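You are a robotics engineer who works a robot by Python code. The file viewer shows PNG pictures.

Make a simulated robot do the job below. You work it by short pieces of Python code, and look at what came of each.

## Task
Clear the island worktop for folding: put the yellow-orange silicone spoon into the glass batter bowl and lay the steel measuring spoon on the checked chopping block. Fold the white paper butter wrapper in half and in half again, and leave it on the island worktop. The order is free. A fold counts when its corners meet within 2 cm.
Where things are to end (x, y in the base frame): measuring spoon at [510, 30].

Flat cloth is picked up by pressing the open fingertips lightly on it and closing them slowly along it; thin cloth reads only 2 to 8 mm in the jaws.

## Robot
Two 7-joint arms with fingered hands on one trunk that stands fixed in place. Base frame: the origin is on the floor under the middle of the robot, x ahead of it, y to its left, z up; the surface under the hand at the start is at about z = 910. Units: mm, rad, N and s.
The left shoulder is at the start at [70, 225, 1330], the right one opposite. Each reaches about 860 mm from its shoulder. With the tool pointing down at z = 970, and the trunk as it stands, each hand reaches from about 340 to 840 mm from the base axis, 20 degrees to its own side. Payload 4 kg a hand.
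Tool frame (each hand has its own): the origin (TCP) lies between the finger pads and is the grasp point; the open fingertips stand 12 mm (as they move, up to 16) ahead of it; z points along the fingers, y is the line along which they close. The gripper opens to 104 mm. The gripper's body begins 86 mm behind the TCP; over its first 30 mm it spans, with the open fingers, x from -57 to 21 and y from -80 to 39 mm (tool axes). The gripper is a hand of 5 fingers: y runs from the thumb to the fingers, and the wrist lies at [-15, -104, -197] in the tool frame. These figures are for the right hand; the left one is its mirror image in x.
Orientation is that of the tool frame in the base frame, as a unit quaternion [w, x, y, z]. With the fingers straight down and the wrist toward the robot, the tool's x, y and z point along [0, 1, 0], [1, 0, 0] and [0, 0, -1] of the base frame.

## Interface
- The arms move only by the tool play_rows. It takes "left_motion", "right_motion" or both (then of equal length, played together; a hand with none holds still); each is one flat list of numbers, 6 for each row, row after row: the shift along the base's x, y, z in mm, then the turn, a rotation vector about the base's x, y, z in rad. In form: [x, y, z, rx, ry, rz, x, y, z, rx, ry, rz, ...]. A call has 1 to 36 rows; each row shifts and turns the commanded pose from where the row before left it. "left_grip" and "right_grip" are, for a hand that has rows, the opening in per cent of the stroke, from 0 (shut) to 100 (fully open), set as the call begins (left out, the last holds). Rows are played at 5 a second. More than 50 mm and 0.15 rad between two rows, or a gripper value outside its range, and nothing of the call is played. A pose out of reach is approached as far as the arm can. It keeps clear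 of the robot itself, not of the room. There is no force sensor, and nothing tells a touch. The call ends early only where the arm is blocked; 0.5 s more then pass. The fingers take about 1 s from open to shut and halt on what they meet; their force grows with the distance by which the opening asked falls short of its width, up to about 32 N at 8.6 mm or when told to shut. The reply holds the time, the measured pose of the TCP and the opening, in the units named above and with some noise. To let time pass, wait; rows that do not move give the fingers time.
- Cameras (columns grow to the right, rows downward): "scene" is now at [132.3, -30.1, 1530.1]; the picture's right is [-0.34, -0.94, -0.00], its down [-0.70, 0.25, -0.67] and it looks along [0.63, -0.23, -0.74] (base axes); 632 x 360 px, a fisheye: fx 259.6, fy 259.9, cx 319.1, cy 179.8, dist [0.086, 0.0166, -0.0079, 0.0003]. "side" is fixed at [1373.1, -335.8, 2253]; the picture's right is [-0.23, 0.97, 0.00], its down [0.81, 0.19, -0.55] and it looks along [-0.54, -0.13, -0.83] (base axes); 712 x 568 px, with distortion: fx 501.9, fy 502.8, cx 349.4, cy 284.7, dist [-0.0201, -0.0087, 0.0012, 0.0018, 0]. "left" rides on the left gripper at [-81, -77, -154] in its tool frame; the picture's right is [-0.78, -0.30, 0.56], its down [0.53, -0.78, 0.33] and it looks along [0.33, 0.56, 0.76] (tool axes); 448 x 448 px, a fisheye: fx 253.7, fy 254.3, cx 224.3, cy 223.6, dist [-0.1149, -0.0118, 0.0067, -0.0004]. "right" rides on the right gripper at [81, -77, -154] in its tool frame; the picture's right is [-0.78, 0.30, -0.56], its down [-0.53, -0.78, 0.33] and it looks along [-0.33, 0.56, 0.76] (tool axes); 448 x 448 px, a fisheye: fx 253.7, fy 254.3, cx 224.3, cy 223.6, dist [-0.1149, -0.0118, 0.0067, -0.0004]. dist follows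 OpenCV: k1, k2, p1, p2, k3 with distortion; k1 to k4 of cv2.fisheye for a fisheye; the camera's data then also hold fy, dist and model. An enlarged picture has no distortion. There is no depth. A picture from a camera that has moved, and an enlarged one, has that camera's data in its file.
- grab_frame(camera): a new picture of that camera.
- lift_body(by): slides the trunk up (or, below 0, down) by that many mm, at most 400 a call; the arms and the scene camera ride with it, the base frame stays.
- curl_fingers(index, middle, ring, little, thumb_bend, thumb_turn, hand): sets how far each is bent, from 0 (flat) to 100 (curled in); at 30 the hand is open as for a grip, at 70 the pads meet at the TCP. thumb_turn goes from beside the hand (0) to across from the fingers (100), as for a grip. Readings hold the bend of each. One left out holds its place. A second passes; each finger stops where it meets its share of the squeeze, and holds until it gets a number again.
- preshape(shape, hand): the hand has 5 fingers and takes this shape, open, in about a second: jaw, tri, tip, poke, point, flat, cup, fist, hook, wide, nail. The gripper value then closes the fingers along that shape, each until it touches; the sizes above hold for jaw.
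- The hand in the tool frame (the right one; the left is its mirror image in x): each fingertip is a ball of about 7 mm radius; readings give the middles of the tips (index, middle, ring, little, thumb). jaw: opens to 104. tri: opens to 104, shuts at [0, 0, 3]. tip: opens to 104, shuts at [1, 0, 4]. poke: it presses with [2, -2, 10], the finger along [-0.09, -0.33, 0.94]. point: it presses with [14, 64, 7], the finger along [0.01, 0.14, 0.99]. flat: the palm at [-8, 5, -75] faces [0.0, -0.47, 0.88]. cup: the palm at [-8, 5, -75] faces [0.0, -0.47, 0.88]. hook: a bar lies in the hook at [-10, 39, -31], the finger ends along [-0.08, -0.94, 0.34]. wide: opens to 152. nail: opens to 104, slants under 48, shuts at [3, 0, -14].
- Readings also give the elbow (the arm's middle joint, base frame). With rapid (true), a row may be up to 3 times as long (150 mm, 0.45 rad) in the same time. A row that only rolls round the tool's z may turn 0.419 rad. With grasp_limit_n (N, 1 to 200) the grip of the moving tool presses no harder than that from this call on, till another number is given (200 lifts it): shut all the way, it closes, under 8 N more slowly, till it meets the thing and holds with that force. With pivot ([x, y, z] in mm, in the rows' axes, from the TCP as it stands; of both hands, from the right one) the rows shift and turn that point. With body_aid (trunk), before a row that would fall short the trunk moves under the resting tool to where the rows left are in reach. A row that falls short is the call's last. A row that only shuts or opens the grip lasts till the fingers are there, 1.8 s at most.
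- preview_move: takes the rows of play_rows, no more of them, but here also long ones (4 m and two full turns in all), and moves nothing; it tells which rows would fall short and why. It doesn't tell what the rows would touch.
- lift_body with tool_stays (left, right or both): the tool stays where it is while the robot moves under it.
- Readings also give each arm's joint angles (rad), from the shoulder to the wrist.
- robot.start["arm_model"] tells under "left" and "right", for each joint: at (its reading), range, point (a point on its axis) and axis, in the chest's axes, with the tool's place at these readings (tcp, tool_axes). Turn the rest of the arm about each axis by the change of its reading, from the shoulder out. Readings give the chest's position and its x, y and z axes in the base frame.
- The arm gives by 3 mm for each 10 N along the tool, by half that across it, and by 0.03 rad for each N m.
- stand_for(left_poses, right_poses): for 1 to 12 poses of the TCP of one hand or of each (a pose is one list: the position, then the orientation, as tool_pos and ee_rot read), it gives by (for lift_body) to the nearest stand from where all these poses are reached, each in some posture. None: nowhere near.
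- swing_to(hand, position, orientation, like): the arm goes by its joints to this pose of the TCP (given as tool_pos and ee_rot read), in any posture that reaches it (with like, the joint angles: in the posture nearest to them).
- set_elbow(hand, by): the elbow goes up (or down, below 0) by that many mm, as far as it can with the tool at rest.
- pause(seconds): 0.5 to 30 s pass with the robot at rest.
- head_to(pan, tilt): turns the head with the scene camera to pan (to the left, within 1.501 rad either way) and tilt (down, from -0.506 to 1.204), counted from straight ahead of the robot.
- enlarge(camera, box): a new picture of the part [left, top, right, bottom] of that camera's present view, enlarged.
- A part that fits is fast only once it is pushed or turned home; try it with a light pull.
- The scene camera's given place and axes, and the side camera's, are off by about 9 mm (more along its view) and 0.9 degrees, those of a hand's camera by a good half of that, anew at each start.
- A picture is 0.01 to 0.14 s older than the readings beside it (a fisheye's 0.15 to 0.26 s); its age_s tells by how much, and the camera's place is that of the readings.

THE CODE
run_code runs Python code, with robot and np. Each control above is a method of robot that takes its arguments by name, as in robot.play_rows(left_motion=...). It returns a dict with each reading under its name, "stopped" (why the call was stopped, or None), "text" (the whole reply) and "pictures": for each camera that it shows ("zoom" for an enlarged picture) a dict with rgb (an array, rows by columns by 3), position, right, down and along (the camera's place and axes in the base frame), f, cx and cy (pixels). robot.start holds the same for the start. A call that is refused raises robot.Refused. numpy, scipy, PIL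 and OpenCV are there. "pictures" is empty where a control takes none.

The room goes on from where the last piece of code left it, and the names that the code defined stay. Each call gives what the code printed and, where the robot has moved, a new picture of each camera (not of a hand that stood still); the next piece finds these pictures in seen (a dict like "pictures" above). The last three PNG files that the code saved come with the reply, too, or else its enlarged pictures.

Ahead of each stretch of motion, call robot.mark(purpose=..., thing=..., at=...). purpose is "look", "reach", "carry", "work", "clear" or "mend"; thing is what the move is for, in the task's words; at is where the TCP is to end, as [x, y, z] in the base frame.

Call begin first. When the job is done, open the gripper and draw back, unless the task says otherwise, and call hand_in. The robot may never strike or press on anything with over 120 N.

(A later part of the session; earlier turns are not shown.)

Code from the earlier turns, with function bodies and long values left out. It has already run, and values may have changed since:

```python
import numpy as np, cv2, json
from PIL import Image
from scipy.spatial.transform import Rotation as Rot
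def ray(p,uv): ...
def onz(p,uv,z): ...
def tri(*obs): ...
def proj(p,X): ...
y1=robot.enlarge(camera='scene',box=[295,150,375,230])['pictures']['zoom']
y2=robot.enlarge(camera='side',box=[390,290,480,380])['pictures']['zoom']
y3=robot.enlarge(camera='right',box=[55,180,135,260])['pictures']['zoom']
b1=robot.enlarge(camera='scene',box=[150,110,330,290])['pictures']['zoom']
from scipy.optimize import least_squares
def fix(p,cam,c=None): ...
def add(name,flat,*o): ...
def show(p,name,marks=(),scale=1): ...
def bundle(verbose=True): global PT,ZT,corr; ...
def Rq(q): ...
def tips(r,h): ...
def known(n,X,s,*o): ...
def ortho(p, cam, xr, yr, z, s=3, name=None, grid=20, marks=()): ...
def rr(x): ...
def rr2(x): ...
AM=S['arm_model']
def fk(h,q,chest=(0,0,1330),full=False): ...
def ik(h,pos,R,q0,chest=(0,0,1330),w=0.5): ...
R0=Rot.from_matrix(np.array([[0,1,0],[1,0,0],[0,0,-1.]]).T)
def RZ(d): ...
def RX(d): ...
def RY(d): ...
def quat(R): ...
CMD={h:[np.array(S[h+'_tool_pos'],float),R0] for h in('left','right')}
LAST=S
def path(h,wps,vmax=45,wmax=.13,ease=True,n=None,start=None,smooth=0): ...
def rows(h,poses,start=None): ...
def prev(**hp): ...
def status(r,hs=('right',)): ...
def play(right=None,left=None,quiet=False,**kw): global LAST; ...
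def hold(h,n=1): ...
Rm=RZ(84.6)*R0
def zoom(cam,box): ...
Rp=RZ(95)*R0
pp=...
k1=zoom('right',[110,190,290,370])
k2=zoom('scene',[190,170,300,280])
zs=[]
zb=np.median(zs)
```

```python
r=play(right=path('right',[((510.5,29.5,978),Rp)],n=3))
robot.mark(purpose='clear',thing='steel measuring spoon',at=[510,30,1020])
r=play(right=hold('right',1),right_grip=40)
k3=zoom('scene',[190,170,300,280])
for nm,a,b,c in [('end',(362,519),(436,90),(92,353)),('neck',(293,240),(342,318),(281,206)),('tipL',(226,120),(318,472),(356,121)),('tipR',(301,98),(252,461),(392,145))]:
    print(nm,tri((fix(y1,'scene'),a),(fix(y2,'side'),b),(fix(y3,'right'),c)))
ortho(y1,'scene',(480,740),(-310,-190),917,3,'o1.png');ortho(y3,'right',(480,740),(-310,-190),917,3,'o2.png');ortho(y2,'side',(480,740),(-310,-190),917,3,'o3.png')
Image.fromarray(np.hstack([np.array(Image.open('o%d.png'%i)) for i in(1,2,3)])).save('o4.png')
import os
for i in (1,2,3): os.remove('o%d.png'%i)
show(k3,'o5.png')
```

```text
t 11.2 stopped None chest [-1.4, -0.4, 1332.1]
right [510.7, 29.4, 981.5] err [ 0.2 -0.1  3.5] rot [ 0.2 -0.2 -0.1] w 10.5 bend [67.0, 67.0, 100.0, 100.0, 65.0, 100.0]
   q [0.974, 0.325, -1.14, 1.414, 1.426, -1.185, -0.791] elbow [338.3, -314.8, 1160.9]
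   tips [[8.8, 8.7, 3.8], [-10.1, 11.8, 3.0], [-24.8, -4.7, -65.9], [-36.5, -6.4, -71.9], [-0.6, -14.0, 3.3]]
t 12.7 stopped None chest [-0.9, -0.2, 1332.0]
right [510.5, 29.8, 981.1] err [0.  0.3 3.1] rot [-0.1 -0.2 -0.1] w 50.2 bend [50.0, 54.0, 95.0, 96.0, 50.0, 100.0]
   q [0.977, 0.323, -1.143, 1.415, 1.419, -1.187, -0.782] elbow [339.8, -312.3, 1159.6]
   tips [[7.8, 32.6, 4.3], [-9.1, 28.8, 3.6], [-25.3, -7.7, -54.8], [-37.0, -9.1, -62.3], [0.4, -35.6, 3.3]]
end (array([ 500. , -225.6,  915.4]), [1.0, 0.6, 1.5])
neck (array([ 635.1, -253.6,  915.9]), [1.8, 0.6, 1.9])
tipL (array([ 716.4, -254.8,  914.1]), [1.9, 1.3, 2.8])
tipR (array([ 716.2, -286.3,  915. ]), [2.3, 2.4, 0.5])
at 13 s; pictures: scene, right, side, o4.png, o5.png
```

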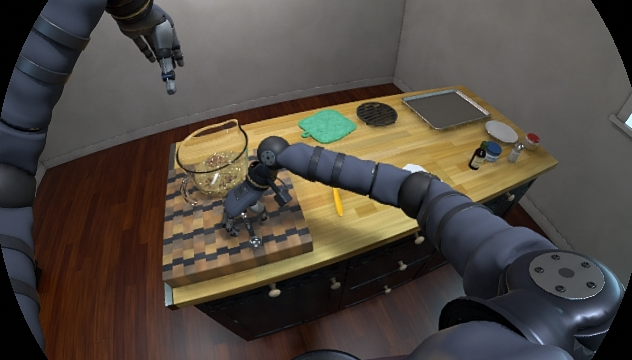

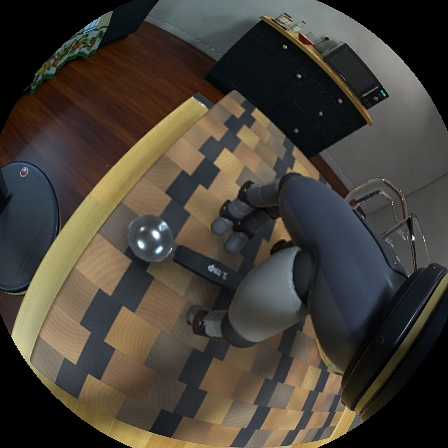

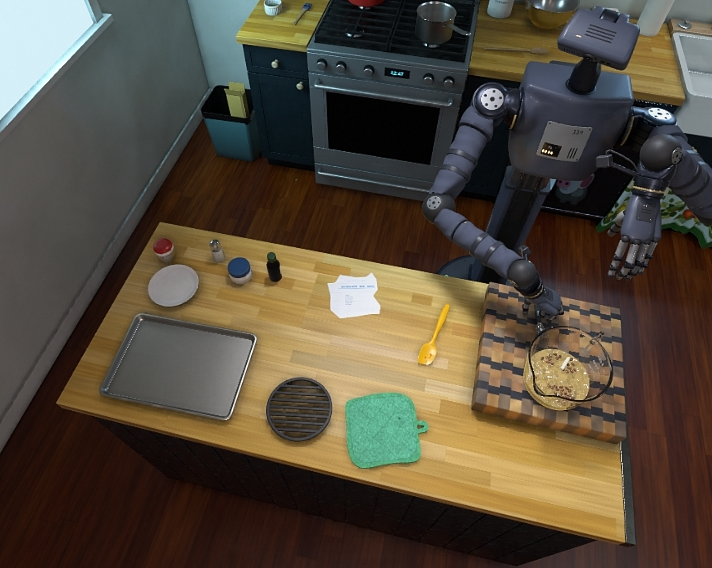

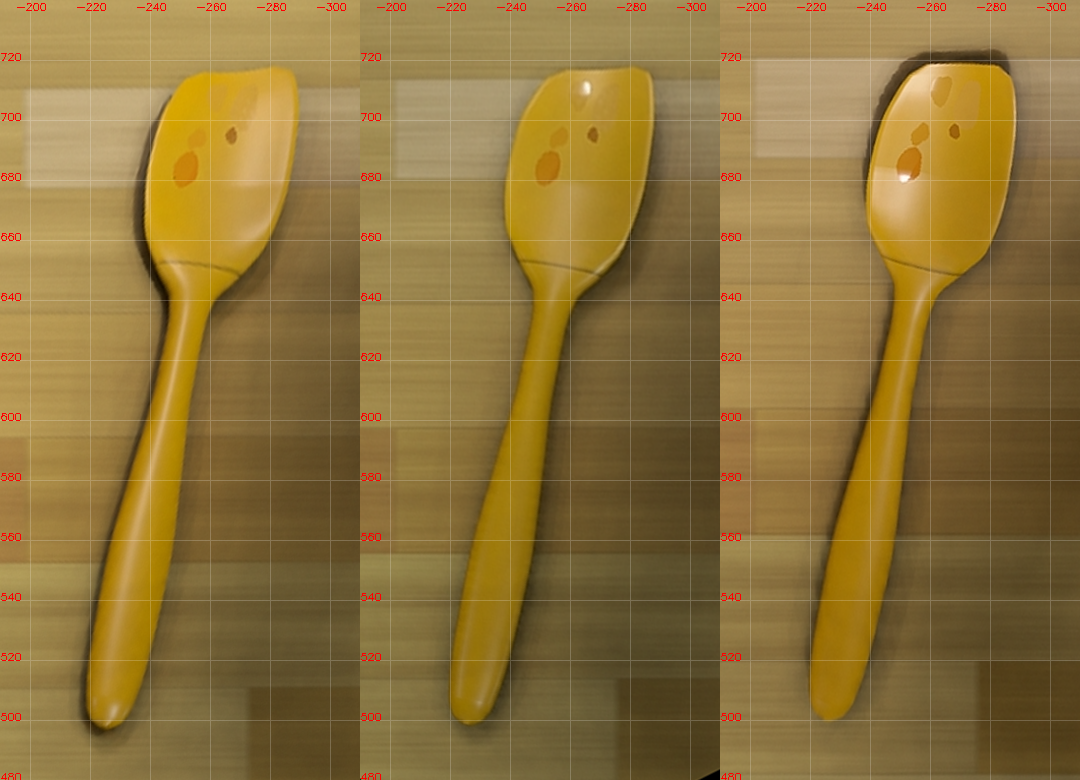

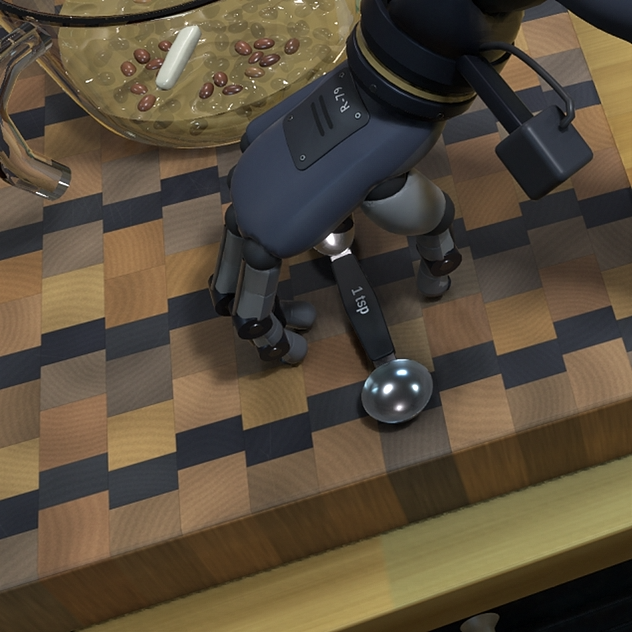

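```python
def TY(d): return Rot.from_euler('y',d,degrees=True)
Rs=RZ(-102)*R0*TY(4)
print(Rs.as_matrix().round(2).tolist())
pl=path('left',[((575,40,1340),RZ(-15)*R0),((555,-200,1060),RZ(-90)*R0),((559,-238,965),Rs)],smooth=1.2)
pr=path('right',[((510.5,28,1020),Rp),((515,-250,1040),RZ(60)*R0),((530,-522,965),RZ(14)*R0)],smooth=.6)
print(len(pl),len(pr))
n_=max(len(pl),len(pr))
pl=[tuple(CMD['left'])]*3+pl; pr=pr+[pr[-1]]*(len(pl)-len(pr)) if len(pl)>len(pr) else pr
print(len(pl),len(pr))
prev(left=pl,right=pr)
ql=LAST['left_joint angles']; qr=LAST['right_joint angles']
for (p,R),(p2,R2) in zip(pl,pr):
    ql,e=ik('left',p,R,ql); qr,e2=ik('right',p2,R2,qr)
    print(p,np.round(ql,2).tolist(),round(e,1),fk('left',ql,full=True)[2][5],'|',p2,fk('right',qr,full=True)[2][5],round(e2,1))
BC=np.array([719,78.3])
def bowlpose(rt,zt,th,phi=65):
    d=np.array([np.cos(np.radians(phi)),np.sin(np.radians(phi)),0]); t=np.radians(th)
    dd=d*np.cos(t)+np.array([0,0,-np.sin(t)])
    tip=np.array([*BC,zt])+rt*d
    return tip-162*dd, RZ(phi-90)*R0*TY(4-th)
print(bowlpose(55,982,39)[1].as_matrix().round(2).tolist())
for p,R in [((559,-238,920),Rs),((559,-238,1020),Rs),bowlpose(20,1130,30),bowlpose(40,1020,39),bowlpose(55,982,39)]:
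    ql,e=ik('left',np.array(p),R,ql); print(p,np.round(ql,2).tolist(),round(e,1),fk('left',ql,full=True)[2][[3,5]].tolist())
```

```text
[[0.98, -0.21, 0.07], [-0.21, -0.98, -0.01], [0.07, 0.0, -1.0]]
16 15
19 19
left hand would fall short: row 18, 19 (row 18: the arm would meet the robot's body; short by 16.0 mm and 0.035 rad; the last pose is in reach with the trunk moved by -150.0 mm; with body_aid the robot looks for a place from which the rows are in reach)
left fingertips at the last pose, as now bent (base frame): [[542.0, -294.0, 961.0], [558.0, -298.0, 962.0], [574.0, -303.0, 967.0], [588.0, -303.0, 987.0], [572.0, -181.0, 963.0]]
right fingertips at the last pose, as now bent (base frame): [[560.0, -506.0, 961.0], [560.0, -524.0, 961.0], [529.0, -548.0, 1020.0], [530.0, -560.0, 1027.0], [496.0, -531.0, 962.0]]
[ 581.5   74.  1372.5] [1.69, 0.33, -0.96, 1.52, 1.02, -1.92, 0.93] 0.0 [ 477.    89.  1569.7] | [ 510.5   27.9 1001.5] [ 534.6  -74.9 1198.8] 0.0
[ 581.5   74.  1372.5] [1.69, 0.33, -0.96, 1.52, 1.02, -1.92, 0.93] 0.0 [ 477.    89.  1569.7] | [ 510.9    1.8 1021.8] [ 529.1 -102.2 1219.1] 0.0
[ 581.5   74.  1372.5] [1.69, 0.33, -0.96, 1.52, 1.02, -1.92, 0.93] 0.0 [ 477.    89.  1569.7] | [ 511.6  -42.1 1025. ] [ 519.7 -147.3 1222.3] 0.0
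[ 579.8   64.9 1363.8] [1.67, 0.33, -0.95, 1.54, 1.03, -1.88, 0.9] 0.0 [ 476.6   87.2 1561.1] | [ 512.3  -86.  1028.2] [ 510.2 -191.5 1225.5] 0.0
[ 576.8   47.5 1346.5] [1.62, 0.33, -0.95, 1.57, 1.05, -1.82, 0.82] 0.0 [ 477.3   82.7 1543.7] | [ 513.1 -129.9 1031.4] [ 500.8 -234.8 1228.6] 0.0
[ 574.2   27.7 1325.1] [1.58, 0.31, -0.96, 1.59, 1.07, -1.75, 0.75] 0.0 [ 480.    75.1 1522.3] | [ 513.8 -173.8 1034.5] [ 491.4 -277.  1231.8] 0.0
[ 572.1    5.4 1299.6] [1.52, 0.3, -0.97, 1.6, 1.07, -1.67, 0.66] 0.0 [ 484.6   64.4 1496.8] | [ 514.5 -217.8 1037.7] [ 482.3 -318.3 1234.9] 0.0
[ 570.2  -17.9 1272.4] [1.47, 0.27, -0.99, 1.59, 1.08, -1.59, 0.57] 0.0 [ 490.9   51.7 1469.6] | [ 515.7 -261.2 1035.9] [ 473.3 -357.8 1233.2] 0.0
[ 568.2  -41.2 1245.3] [1.42, 0.24, -1.01, 1.57, 1.09, -1.52, 0.46] 0.0 [ 498.4   37.9 1442.5] | [ 518.  -303.7 1025.2] [ 463.8 -394.3 1222.5] 0.0
[ 566.3  -64.5 1218.1] [1.38, 0.21, -1.04, 1.53, 1.11, -1.44, 0.34] 0.0 [ 507.    22.8 1415.3] | [ 520.3 -346.1 1013.5] [ 455.2 -429.2 1210.8] 0.0
[ 564.4  -87.8 1190.9] [1.34, 0.16, -1.06, 1.47, 1.13, -1.37, 0.21] 0.0 [ 516.6    6.3 1388.2] | [ 522.6 -388.5 1001.8] [ 447.7 -462.8 1199.1] 0.0
[ 562.4 -111.1 1163.8] [1.3, 0.11, -1.08, 1.4, 1.16, -1.31, 0.06] 0.0 [ 527.   -11.7 1361. ] | [ 525.  -430.9  990.1] [ 441.3 -495.3 1187.4] 0.0
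[ 560.5 -134.3 1136.6] [1.27, 0.05, -1.1, 1.3, 1.2, -1.26, -0.11] 0.0 [ 537.9  -31.2 1333.8] | [ 527.3 -473.2  978.4] [ 436.3 -526.7 1175.7] 0.0
[ 558.5 -157.6 1109.4] [1.24, -0.02, -1.11, 1.18, 1.25, -1.23, -0.3] 0.0 [ 549.2  -52.5 1306.7] | [ 529.2 -507.2  969.1] [ 433.3 -551.3 1166.4] 0.0
[ 556.8 -180.5 1081.5] [1.22, -0.11, -1.11, 1.02, 1.3, -1.2, -0.5] 0.0 [ 560.9  -75.1 1278.7] | [ 530. -522.  965.] [ 432.3 -561.9 1162.3] 0.0
[ 556.3 -201.1 1049.1] [1.2, -0.21, -1.11, 0.83, 1.35, -1.18, -0.73] 0.0 [ 571.9  -96.8 1246.4] | [ 530. -522.  965.] [ 432.3 -561.9 1162.3] 0.0
[ 557.  -219.2 1011.9] [1.18, -0.32, -1.11, 0.61, 1.38, -1.14, -0.96] 0.0 [ 576.1 -115.9 1209.3] | [ 530. -522.  965.] [ 432.3 -561.9 1162.3] 0.0
[ 558.4 -232.3  979.3] [1.28, -0.38, -1.57, 0.42, 1.92, -0.97, -1.17] 4.4 [ 575.1 -126.  1176.9] | [ 530. -522.  965.] [ 432.3 -561.9 1162.3] 0.0
[ 559. -238.  965.] [1.25, -0.38, -1.57, 0.43, 1.92, -0.94, -1.21] 10.5 [ 569.9 -126.7 1162.9] | [ 530. -522.  965.] [ 432.3 -561.9 1162.3] 0.0
[[0.35, 0.91, -0.24], [0.74, -0.42, -0.52], [-0.57, 0.0, -0.82]]
(559, -238, 920) [1.16, -0.38, -1.57, 0.4, 1.89, -0.86, -1.28] 19.1 [[344.22197452645196, 83.79512533005163, 1211.9322648238713], [559.7300547501553, -119.93470053561086, 1119.2502311072378]]
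(559, -238, 1020) [1.35, -0.38, -1.57, 0.46, 1.96, -1.02, -1.15] 3.0 [[361.5186953255047, 83.80047392376078, 1265.535776514167], [578.5664432728212, -133.30438847456594, 1217.6263290483091]]
[ 668.2  -30.7 1211. ] [1.77, 0.32, -1.76, 1.13, 1.96, -0.78, 0.43] 0.0 [[383.7598835824301, 310.5980408724024, 1388.3414483131717], [615.7372528587836, 104.0024521242488, 1381.6836464661783]]
[ 682.7    0.5 1121.9] [1.51, 0.38, -1.64, 1.02, 2.08, -0.72, 0.16] 0.0 [[383.1723432235981, 328.2117255095385, 1309.0449242627656], [641.0280626999908, 158.25854887969854, 1274.898657480633]]
[ 689.    14.  1083.9] [1.43, 0.37, -1.61, 0.95, 2.1, -0.71, 0.05] 0.0 [[381.5447402356282, 325.3726260964128, 1284.9531856599494], [647.3684434925697, 171.8533628161629, 1236.8987495412675]]
at 13 s; pictures: scene, side
```

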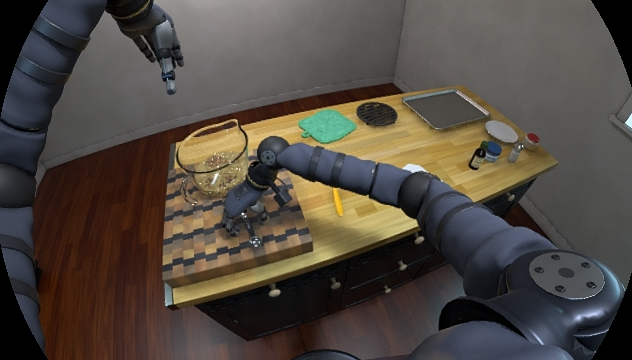

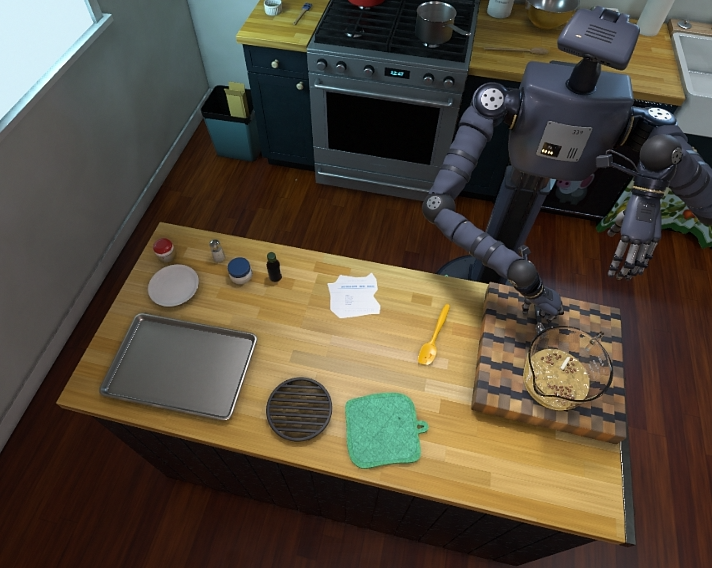

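```python
rng=np.random.default_rng(0)
def best(h,p,R,cz,q0=None,tries=6):
    rg=np.array(AM[h]['range']); R=R.as_matrix(); out=None; mid=rg.mean(1); half=(rg[:,1]-rg[:,0])/2
    ch=(0,0,cz)
    def f(q):
        pp,Rt=fk(h,q,ch)
        return np.concatenate([pp-p,200*Rot.from_matrix(R@Rt.T).as_rotvec(),3*((q-mid)/half)**5])
    for k in range(tries):
        s0=np.array(q0 if q0 is not None else LAST[h+'_joint angles'])+(rng.normal(0,.5,7) if k else 0)
        s=least_squares(f,np.clip(s0,rg[:,0]+.05,rg[:,1]-.05),bounds=(rg[:,0]+.01,rg[:,1]-.01),max_nfev=60)
        if out is None or s.cost<out.cost-.01: out=s
        if out.cost<.5: break
    q=out.x; P=fk(h,q,ch,True)[2]
    return 'e %.1f marg %.2f q %s elbow %s wrist %s'%(np.linalg.norm(out.fun[:6]),np.min(np.minimum(q-rg[:,0],rg[:,1]-q)),np.round(q,2).tolist(),P[3].round(),P[5].round())
def TX(d): return Rot.from_euler('x',d,degrees=True)
def bowlposeR(rt,zt,th,phi):
    p,_=bowlpose(rt,zt,th,phi); return p,RZ(phi+90)*R0*TY(th)
for cz in(1330,1250,1180):
    print('---',cz)
    print('Lpick',best('left',np.array((559,-238,920)),Rs,cz))
    for phi in(50,70): print('Lbowl',phi,best('left',*bowlpose(55,982,39,phi),cz))
    for phi in(-70,-90): print('Rbowl',phi,best('right',*bowlposeR(55,982,39,phi),cz))
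    for yy in(-250,-320):
      for psi in(-60,-90):
        R=RZ(psi)*R0; print('Lpin',yy,psi,best('left',np.array((500,yy,917))-R.apply([-10,100,-10]),R,cz))
    for pit in(55,0,-40):
        R=RY(-pit)*R0; print('Rfold',pit,best('right',np.array((378 if pit>50 else 460 if pit==0 else 520,-370,912 if pit>50 else 990 if pit==0 else 928)),R,cz))
```

```text
--- 1330
Lpick e 18.5 marg 0.01 q [1.16, -0.39, -1.57, 0.38, 1.9, -0.87, -1.29] elbow [ 343.   81. 1213.] wrist [ 560. -121. 1119.]
Lbowl 50 e 0.0 marg 0.62 q [1.21, 0.22, -0.93, 0.73, 1.67, -1.19, -0.25] elbow [ 378.  282. 1227.] wrist [ 674.  187. 1237.]
Lbowl 70 e 0.0 marg 0.72 q [1.16, 0.31, -1.01, 1.0, 1.44, -0.93, 0.28] elbow [ 366.  311. 1212.] wrist [ 639.  165. 1237.]
Rbowl -70 e 0.0 marg 0.37 q [1.31, -0.03, -1.33, 0.67, 1.67, -0.7, 0.34] elbow [ 389. -196. 1251.] wrist [ 643.  -18. 1228.]
Rbowl -90 e 0.0 marg 0.39 q [1.33, -0.01, -1.45, 0.82, 1.13, -0.61, 1.16] elbow [ 391. -200. 1255.] wrist [ 614.   13. 1228.]
Lpin -250 -60 e 0.0 marg 0.49 q [0.89, 0.09, -1.44, 1.45, 0.69, -0.93, 0.35] elbow [ 329.  236. 1125.] wrist [ 419.  -60. 1104.]
Lpin -250 -90 e 0.0 marg 0.41 q [1.04, 0.01, -1.44, 1.04, 1.46, -0.87, -0.71] elbow [ 355.  208. 1165.] wrist [ 525.  -46. 1104.]
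Lpin -320 -60 e 0.0 marg 0.28 q [0.96, -0.12, -1.52, 1.22, 0.72, -0.87, 0.41] elbow [ 337.  166. 1145.] wrist [ 419. -130. 1104.]
Lpin -320 -90 e 0.1 marg 0.17 q [1.09, -0.24, -1.52, 0.73, 1.58, -0.82, -0.78] elbow [ 350.  129. 1184.] wrist [ 525. -115. 1104.]
Rfold 55 e 0.0 marg 0.48 q [-0.67, 0.23, 0.3, 1.79, -0.19, 0.47, 0.54] elbow [-115. -307. 1068.] wrist [ 156. -385.  940.]
Rfold 0 e 0.0 marg 0.43 q [-0.03, 1.24, -0.25, 2.09, 0.74, -0.97, 0.71] elbow [  85. -535. 1218.] wrist [ 355. -385. 1187.]
Rfold -40 e 0.0 marg 0.70 q [1.19, 0.86, -1.52, 1.18, 1.45, -1.3, 0.33] elbow [ 283. -463. 1246.] wrist [ 567. -385. 1146.]
--- 1250
Lpick e 4.6 marg 0.01 q [1.31, -0.39, -1.56, 0.43, 1.94, -1.0, -1.18] elbow [ 357.   81. 1174.] wrist [ 577. -132. 1118.]
Lbowl 50 e 0.0 marg 0.66 q [1.34, 0.26, -0.98, 0.8, 1.73, -1.25, -0.12] elbow [ 387.  294. 1186.] wrist [ 674.  187. 1237.]
Lbowl 70 e 0.0 marg 0.74 q [1.3, 0.34, -1.04, 1.06, 1.48, -1.02, 0.39] elbow [ 377.  320. 1174.] wrist [ 639.  165. 1237.]
Rbowl -70 e 0.0 marg 0.41 q [1.44, 0.01, -1.32, 0.76, 1.65, -0.8, 0.47] elbow [ 398. -208. 1211.] wrist [ 643.  -18. 1228.]
Rbowl -90 e 0.0 marg 0.42 q [1.47, 0.01, -1.43, 0.89, 1.2, -0.73, 1.19] elbow [ 398. -210. 1219.] wrist [ 614.   13. 1228.]
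Lpin -250 -60 e 0.0 marg 0.52 q [1.07, 0.12, -1.45, 1.6, 0.81, -1.04, 0.46] elbow [ 361.  245. 1094.] wrist [ 419.  -60. 1104.]
Lpin -250 -90 e 0.0 marg 0.46 q [1.17, 0.06, -1.42, 1.21, 1.47, -0.97, -0.55] elbow [ 375.  226. 1122.] wrist [ 525.  -46. 1104.]
Lpin -320 -60 e 0.0 marg 0.31 q [1.14, -0.09, -1.53, 1.38, 0.84, -0.98, 0.5] elbow [ 367.  176. 1114.] wrist [ 419. -130. 1104.]
Lpin -320 -90 e 0.0 marg 0.24 q [1.23, -0.16, -1.51, 0.95, 1.57, -0.9, -0.59] elbow [ 374.  153. 1142.] wrist [ 525. -116. 1104.]
Rfold 55 e 0.1 marg 0.43 q [-0.72, 0.15, 0.46, 2.08, -0.73, 0.35, 1.12] elbow [-132. -282.  994.] wrist [ 156. -385.  939.]
Rfold 0 e 0.0 marg 0.34 q [0.09, 1.43, -0.23, 2.17, 0.95, -1.03, 0.76] elbow [  93. -551. 1203.] wrist [ 355. -385. 1187.]
Rfold -40 e 0.0 marg 0.61 q [1.41, 0.94, -1.64, 1.31, 1.55, -1.4, 0.38] elbow [ 279. -479. 1214.] wrist [ 567. -385. 1146.]
--- 1180
Lpick e 0.3 marg 0.04 q [1.42, -0.36, -1.49, 0.51, 1.9, -1.1, -1.07] elbow [ 368.   89. 1138.] wrist [ 582. -136. 1118.]
Lbowl 50 e 0.0 marg 0.66 q [1.47, 0.26, -1.02, 0.77, 1.79, -1.32, -0.06] elbow [ 393.  293. 1159.] wrist [ 674.  187. 1237.]
Lbowl 70 e 0.0 marg 0.74 q [1.44, 0.34, -1.07, 1.04, 1.55, -1.09, 0.44] elbow [ 385.  319. 1147.] wrist [ 639.  165. 1237.]
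Rbowl -70 e 0.0 marg 0.40 q [1.55, 0.0, -1.3, 0.74, 1.69, -0.89, 0.51] elbow [ 400. -206. 1180.] wrist [ 643.  -18. 1228.]
Rbowl -90 e 0.0 marg 0.41 q [1.6, 0.01, -1.43, 0.88, 1.32, -0.81, 1.17] elbow [ 400. -208. 1191.] wrist [ 614.   13. 1228.]
Lpin -250 -60 e 0.0 marg 0.53 q [1.27, 0.13, -1.48, 1.68, 0.96, -1.09, 0.54] elbow [ 385.  248. 1084.] wrist [ 419.  -60. 1104.]
Lpin -250 -90 e 0.0 marg 0.49 q [1.3, 0.08, -1.41, 1.29, 1.54, -1.03, -0.46] elbow [ 389.  233. 1094.] wrist [ 525.  -46. 1104.]
Lpin -320 -60 e 0.0 marg 0.32 q [1.32, -0.08, -1.53, 1.46, 0.99, -1.04, 0.57] elbow [ 387.  179. 1100.] wrist [ 419. -130. 1104.]
Lpin -320 -90 e 0.0 marg 0.27 q [1.36, -0.13, -1.5, 1.05, 1.62, -0.97, -0.49] elbow [ 388.  163. 1114.] wrist [ 525. -116. 1104.]
Rfold 55 e 0.0 marg 0.22 q [0.13, 1.65, -1.36, 2.29, 1.77, 1.34, -0.67] elbow [  73. -555. 1186.] wrist [ 156. -385.  940.]
Rfold 0 e 0.0 marg 0.32 q [0.38, 1.52, -0.33, 2.2, 1.15, -1.13, 0.72] elbow [  96. -554. 1166.] wrist [ 356. -385. 1187.]
Rfold -40 e 0.0 marg 0.52 q [1.61, 0.96, -1.74, 1.36, 1.64, -1.49, 0.39] elbow [ 275. -484. 1185.] wrist [ 567. -385. 1146.]
at 13 s; pictures: none, as the robot has not moved
```

```python
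Rs=RZ(78)*R0
robot.mark(purpose='reach',thing='yellow-orange silicone spoon',at=[559,-238,921])
pr=path('right',[((510.5,28,1020),Rp),((545,-185,1020),RZ(82)*R0),((559,-238,958),Rs)],smooth=.6)
pl=path('left',[((400,190,1090),RZ(-35)*R0)],n=len(pr))
print(len(pr))
r=prev(left=pl,right=pr)
if 'every row is in reach' in r['text']:
    r=play(right=pr,left=pl,right_grip=42)
    k1=zoom('right',[110,200,290,380]); 
    k3=zoom('scene',[290,150,380,240])
    ortho(k1,'right',(480,640),(-300,-180),917,4,'o1.png',marks=[(559,-238)]); show(k3,'o2.png')
```

```text
9
every row is in reach
left fingertips at the last pose, as now bent (base frame): [[444.0, 152.0, 1087.0], [455.0, 165.0, 1086.0], [465.0, 179.0, 1090.0], [471.0, 193.0, 1109.0], [352.0, 224.0, 1088.0]]
right fingertips at the last pose, as now bent (base frame): [[558.0, -204.0, 954.0], [574.0, -212.0, 954.0], [582.0, -250.0, 1013.0], [594.0, -255.0, 1020.0], [552.0, -272.0, 955.0]]
t 15.1 stopped None chest [-0.6, 0.7, 1330.2]
right [560.0, -238.8, 958.2] err [ 1.  -0.8  0.2] rot [0.1 0.2 0.2] w 41.5 bend [53.0, 53.0, 95.0, 96.0, 54.0, 100.0]
   q [0.836, 0.78, -0.915, 1.332, 1.632, -1.197, -1.091] elbow [256.5, -446.3, 1175.4]
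   tips [[7.6, 27.7, 3.9], [-9.1, 28.8, 3.6], [-24.9, -7.7, -55.9], [-36.0, -9.1, -62.0], [-0.8, -29.8, 3.7]]
left [398.1, 189.6, 1089.9] err [-1.9 -0.4 -0.1] rot [0.2 0.1 0.1] w 103.8 bend [30.0, 30.0, 30.0, 30.0, 30.0, 97.0]
   q [1.026, 1.267, -1.162, 2.438, 1.031, -1.068, 0.607] elbow [174.9, 533.4, 1277.9]
   tips [[-6.8, 58.4, 3.1], [11.6, 59.4, 4.1], [27.2, 59.9, -0.3], [43.2, 57.6, -19.0], [0.3, -59.0, 1.5]]
at 15 s; pictures: scene, right, left, side, o1.png, o2.png
```

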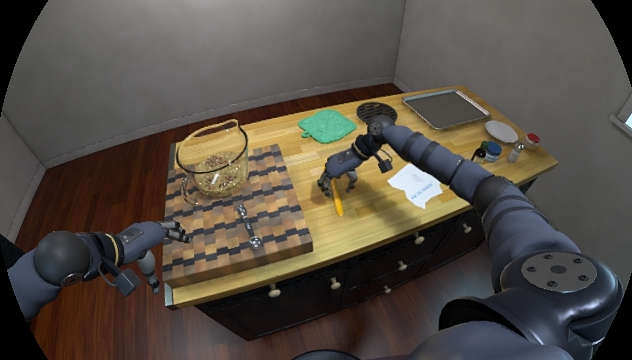

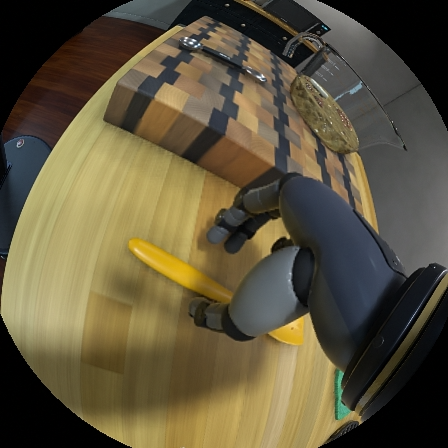

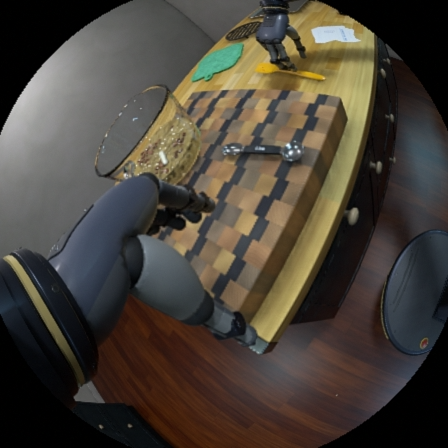

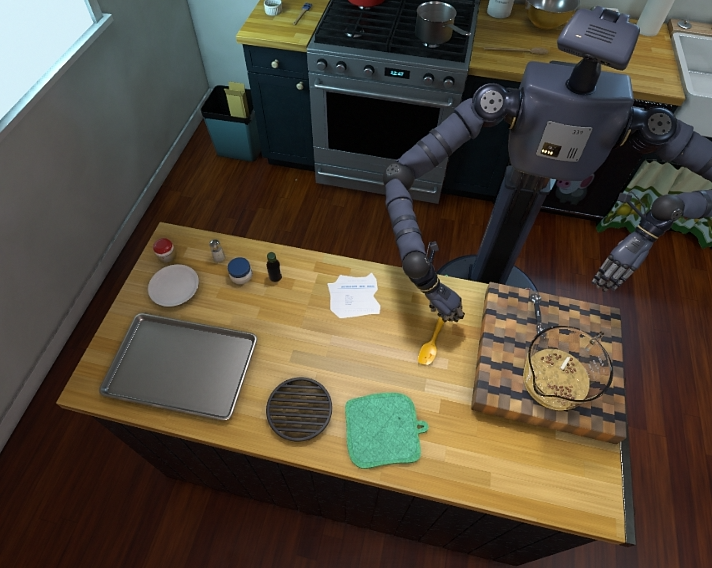

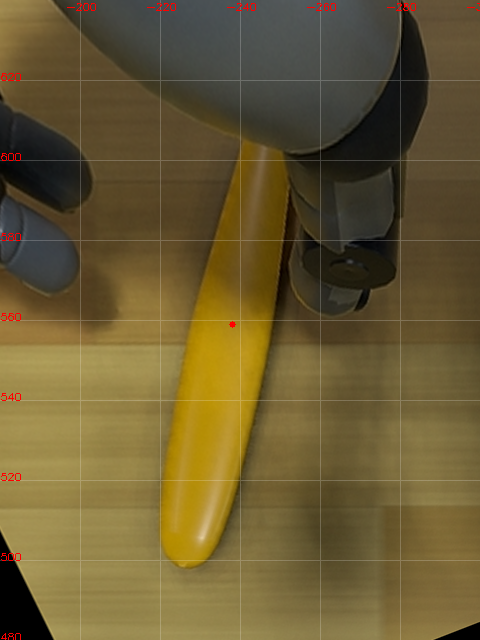

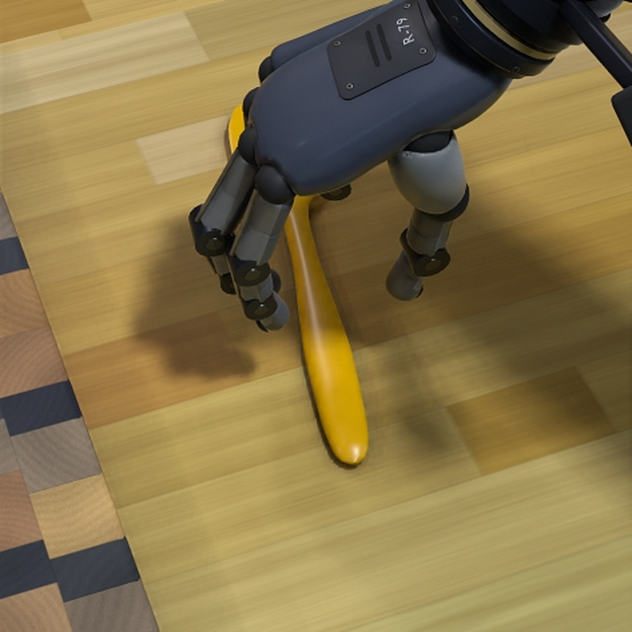

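```python
r=play(right=path('right',[((558.5,-237.3,921),Rs)],n=3))
r=play(right=hold('right'),right_grip=0,grasp_limit_n=16)
k1=zoom('right',[130,210,270,350])
pa=robot.enlarge(camera='scene',box=[385,158,449,216])['pictures']['zoom']
```

```text
t 16.2 stopped None chest [-0.5, -0.3, 1328.7]
right [559.4, -237.9, 922.5] err [ 0.9 -0.6  1.5] rot [0.1 0.2 0.2] w 41.8 bend [53.0, 53.0, 95.0, 96.0, 54.0, 100.0]
   q [0.812, 0.754, -0.951, 1.269, 1.644, -1.14, -1.152] elbow [258.4, -437.8, 1163.2]
   tips [[7.6, 27.7, 3.9], [-9.1, 28.8, 3.6], [-24.9, -7.7, -55.9], [-36.0, -9.1, -62.0], [-0.8, -29.8, 3.7]]
t 17.1 stopped None chest [-0.7, -0.5, 1328.7]
right [558.8, -238.7, 923.6] err [ 0.3 -1.4  2.6] rot [-0.2  0.   0.2] w 23.7 bend [62.0, 62.0, 95.0, 96.0, 60.0, 100.0]
   q [0.813, 0.754, -0.953, 1.269, 1.639, -1.141, -1.15] elbow [261.3, -438.6, 1165.6]
   tips [[8.6, 17.0, 4.5], [-9.5, 18.3, 3.7], [-24.9, -7.7, -55.9], [-36.0, -9.1, -62.0], [-0.2, -22.9, 4.6]]
at 17 s; pictures: scene, right, side, 049_zoom.png, 050_zoom.png
```

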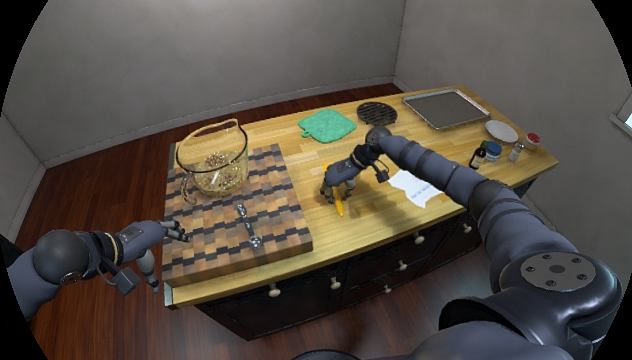

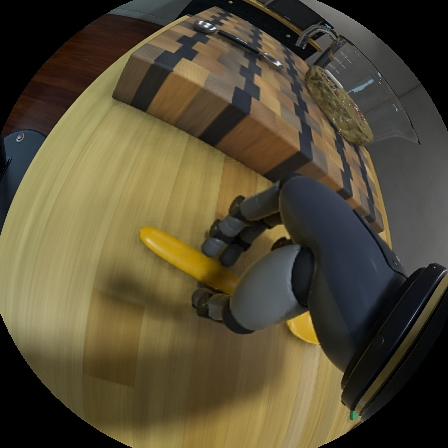

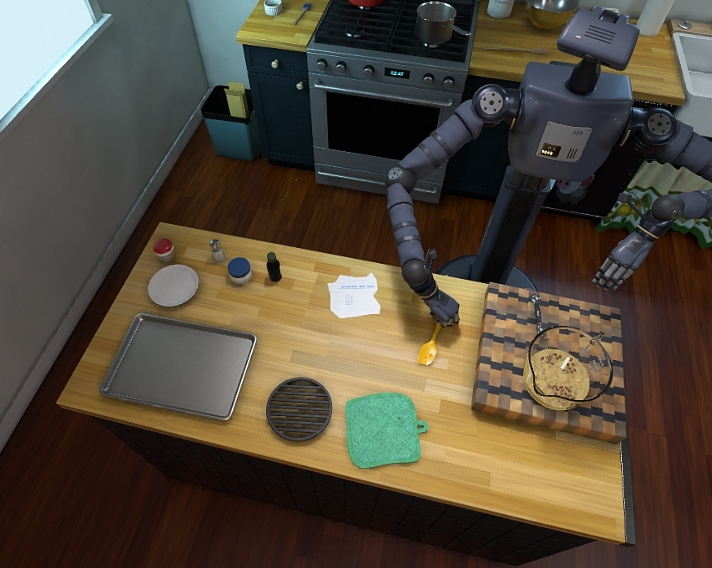

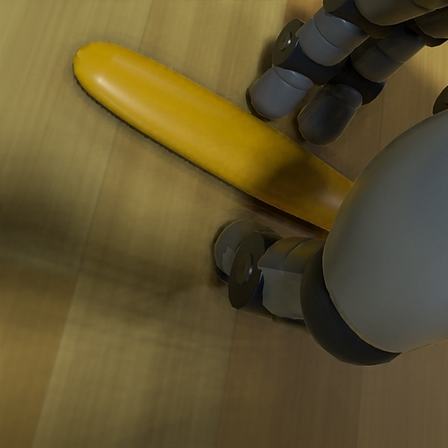

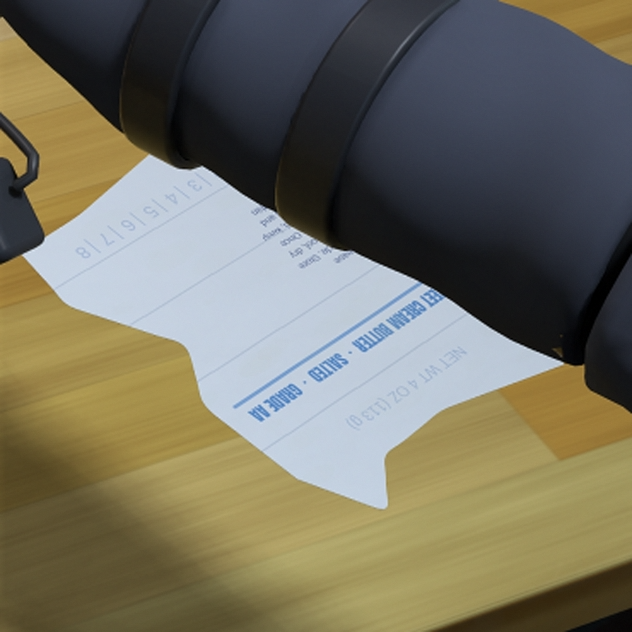

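```python
r=play(right=[(CMD['right'][0]+[0,0,2.2],Rs)]*3,right_grip=0,grasp_limit_n=20)
k1=zoom('right',[130,210,270,350])
```

```text
t 18.3 stopped None chest [-0.2, -0.2, 1328.7]
right [558.9, -237.6, 923.5] err [ 0.4 -0.3  0.3] rot [0.  0.2 0.1] w 11.5 bend [67.0, 68.0, 97.0, 98.0, 64.0, 100.0]
   q [0.813, 0.757, -0.951, 1.274, 1.642, -1.143, -1.148] elbow [261.2, -437.7, 1164.9]
   tips [[7.7, 11.4, 3.7], [-7.7, 11.5, 4.0], [-25.2, -6.9, -58.4], [-35.8, -8.5, -64.3], [-0.7, -14.2, 1.9]]
at 18 s; pictures: scene, right, side, 053_zoom.png
```

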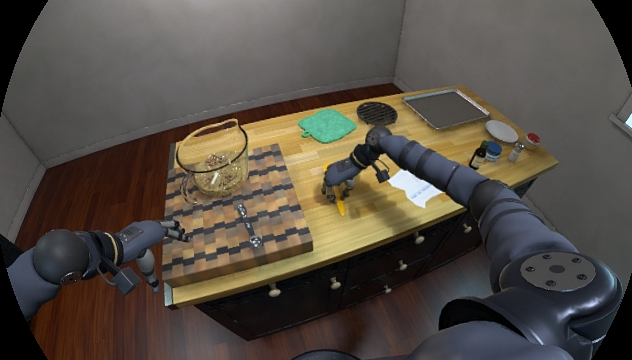

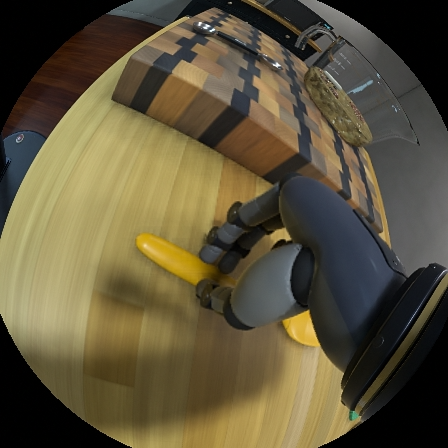

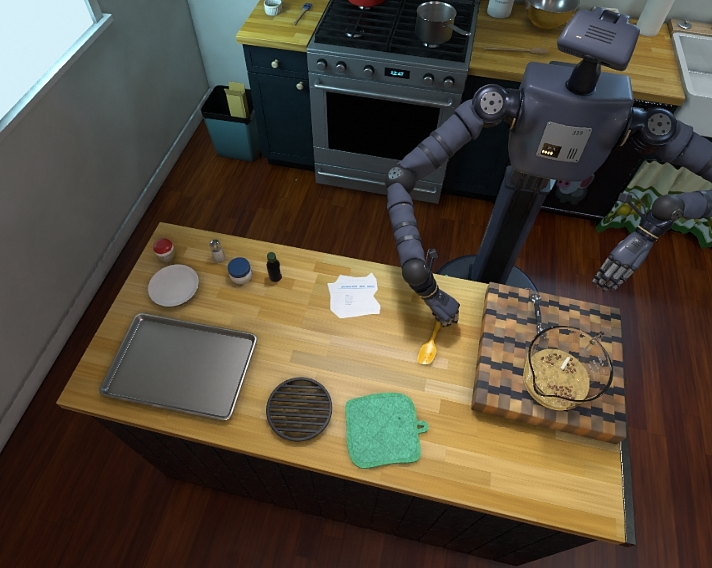

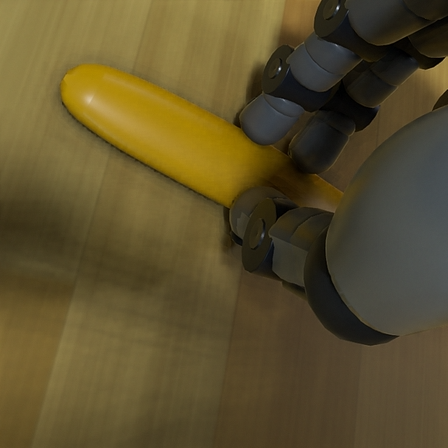

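```python
k2=zoom('scene',[318,178,358,218])
print(proj(fix(k2,'scene'),tips(r,'right')))
k4=zoom('left',[255,45,330,100])
k5=zoom('right',[170,235,240,315])
```

```text
[[278.2 343.4]
 [269.9 308. ]
 [323.  137.2]
 [322.6 100.3]
 [349.9 311.6]]
at 18 s; pictures: 055_zoom.png, 056_zoom.png, 057_zoom.png
```

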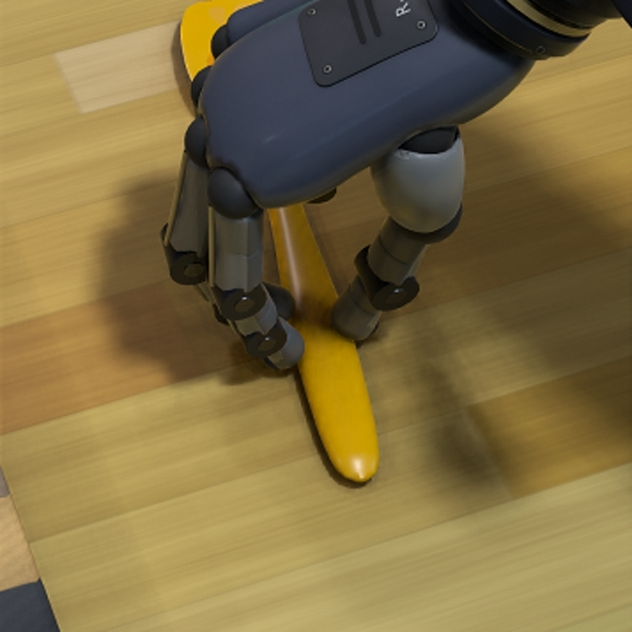

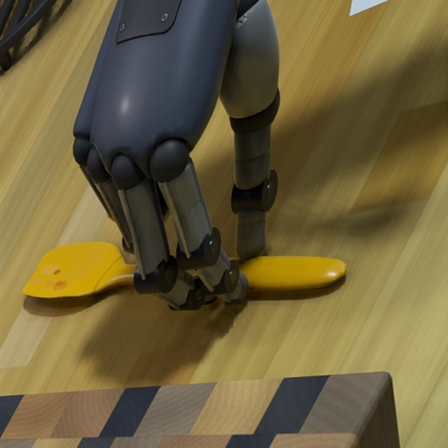

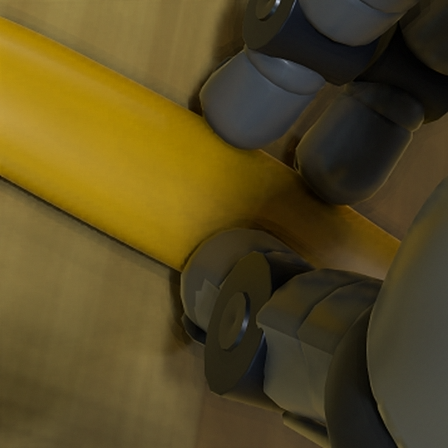

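```python
robot.mark(purpose='carry',thing='yellow-orange silicone spoon',at=[691,138,1082])
r=play(right=path('right',[((558.5,-237.3,948),Rs)],n=4))
k4=zoom('left',[255,45,330,100])
k5=zoom('right',[130,210,270,350])
```

```text
t 19.5 stopped None chest [-0.1, -0.5, 1328.7]
right [558.0, -237.6, 946.6] err [-0.5 -0.3 -1.4] rot [-0.1  0.2  0.1] w 0.1 bend [69.0, 71.0, 95.0, 96.0, 70.0, 100.0]
   q [0.838, 0.78, -0.939, 1.325, 1.642, -1.175, -1.1] elbow [258.1, -445.9, 1174.7]
   tips [[7.9, 4.3, 5.0], [-9.2, 3.4, 4.4], [-24.6, -7.1, -55.5], [-36.1, -7.9, -61.1], [0.0, -6.9, 2.6]]
at 20 s; pictures: scene, right, side, 059_zoom.png, 060_zoom.png
```

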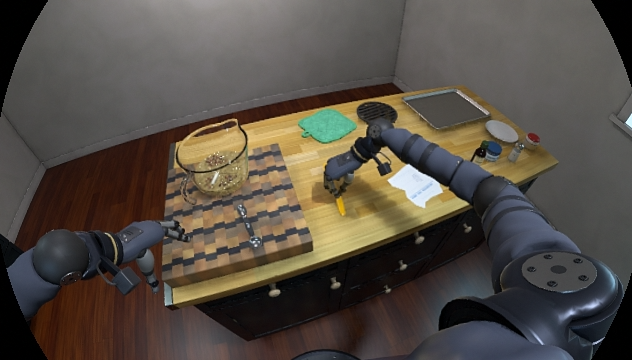

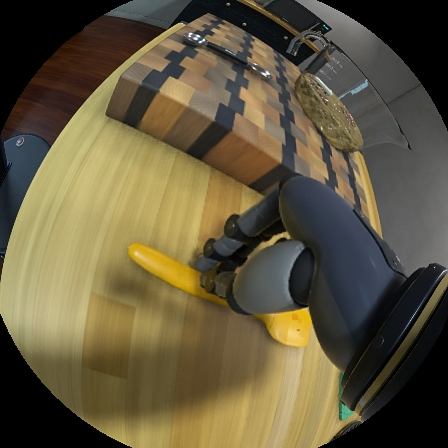

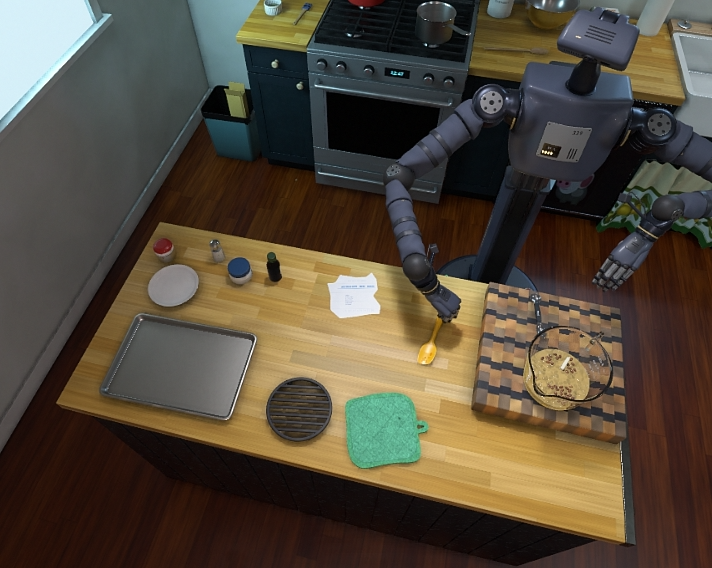

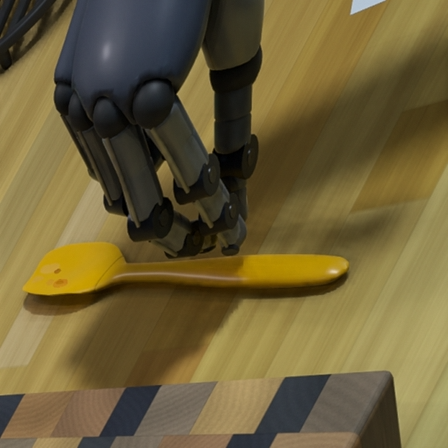

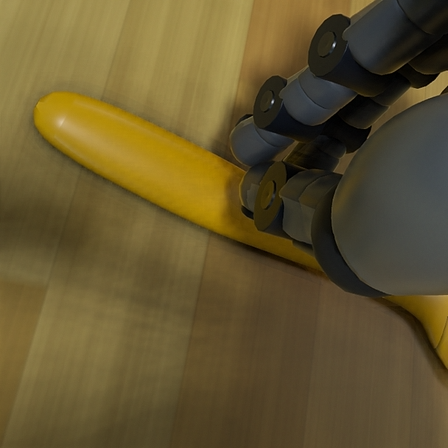

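```python
k6=zoom('side',[405,295,465,375])
k7=zoom('scene',[310,155,360,225])
ims=[]
for p,c in((k4,'left'),(k5,'right'),(k6,'side'),(k7,'scene')):
    ortho(p,c,(485,730),(-305,-205),914,3,'t.png',grid=10); ims.append(np.array(Image.open('t.png')))
    o=fix(p,c)['position']; d=o-np.array([580,-243,914]); print(c,o,'lateral slope',(d@np.array([.21,.98,0]))/d[2],'long slope',(d@np.array([.98,-.21,0]))/d[2])
os.remove('t.png')
Image.fromarray(np.hstack(ims)).save('o1.png')
```

```text
left [ 286.2  167.8 1246. ] lateral slope 1.0266155389941491 long slope -1.1270595689246825
right [ 470.1 -293.6 1102.1] lateral slope -0.38617649169537016 long slope -0.5160907955437296
side [1367.3 -342.7 2249.8] lateral slope 0.05060101836775831 long slope 0.593254028488933
scene [ 117.5  -27.5 1537.7] lateral slope 0.18294400894580906 long slope -0.7992852468977631
at 22 s; pictures: o1.png
```

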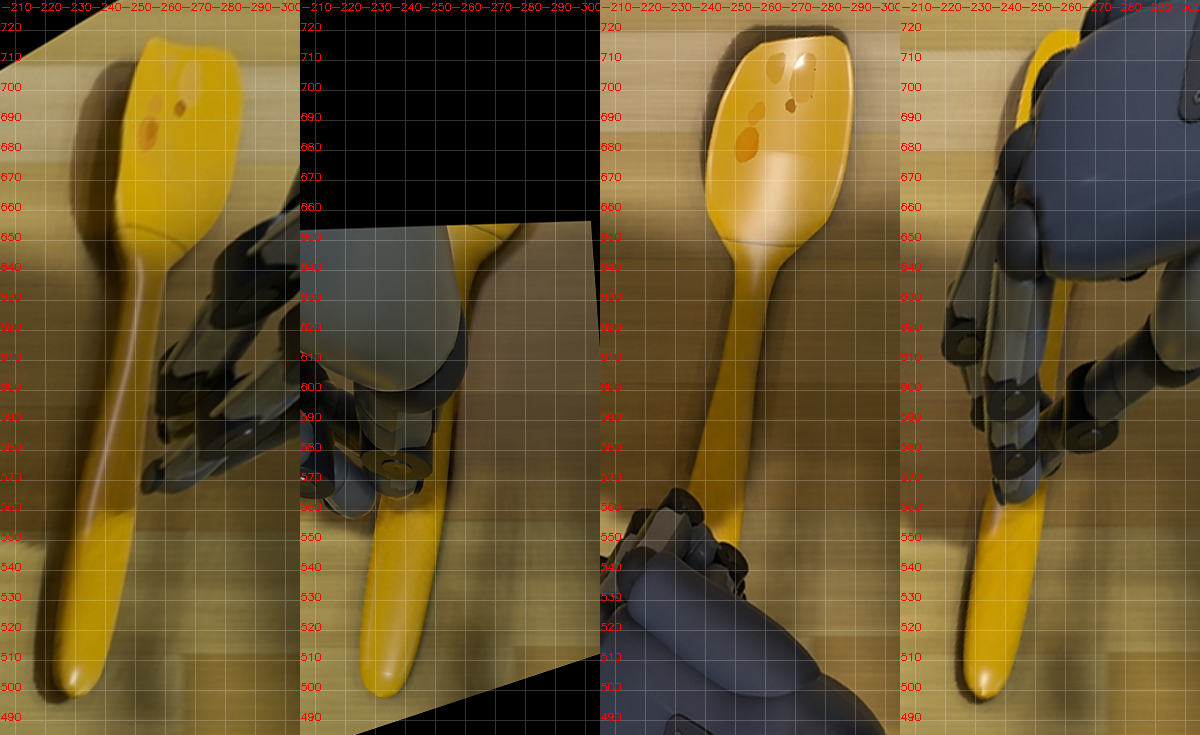

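```python
robot.mark(purpose='mend',thing='yellow-orange silicone spoon',at=[612,-251,922])
Rs=RZ(81)*R0*TX(-1.5)
r=play(right=path('right',[((606,-249.5,946),Rs),((612,-250.3,936),Rs),((612,-250.3,922.2),Rs)],n=5),right_grip=26)
k5=zoom('right',[150,220,270,340])
T=tips(r,'right'); print(T)
```

```text
t 23.2 stopped None chest [-0.2, -0.6, 1328.7]
right [611.9, -248.5, 922.2] err [-0.1  1.8  0. ] rot [-0.1  0.4  0.2] w 27.8 bend [59.0, 60.0, 95.0, 96.0, 59.0, 100.0]
   q [0.937, 0.583, -0.92, 0.88, 1.676, -1.269, -1.403] elbow [305.0, -389.8, 1171.3]
   tips [[8.5, 21.3, 4.3], [-8.4, 19.4, 5.5], [-25.0, -6.0, -55.3], [-36.1, -7.9, -61.1], [0.0, -20.7, 2.8]]
[[ 606.8 -226.   918.5]
 [ 623.2 -230.5  917.1]
 [ 635.8 -259.6  977.2]
 [ 646.5 -263.3  982.9]
 [ 608.7 -268.9  918.9]]
at 23 s; pictures: scene, right, side, 065_zoom.png
```

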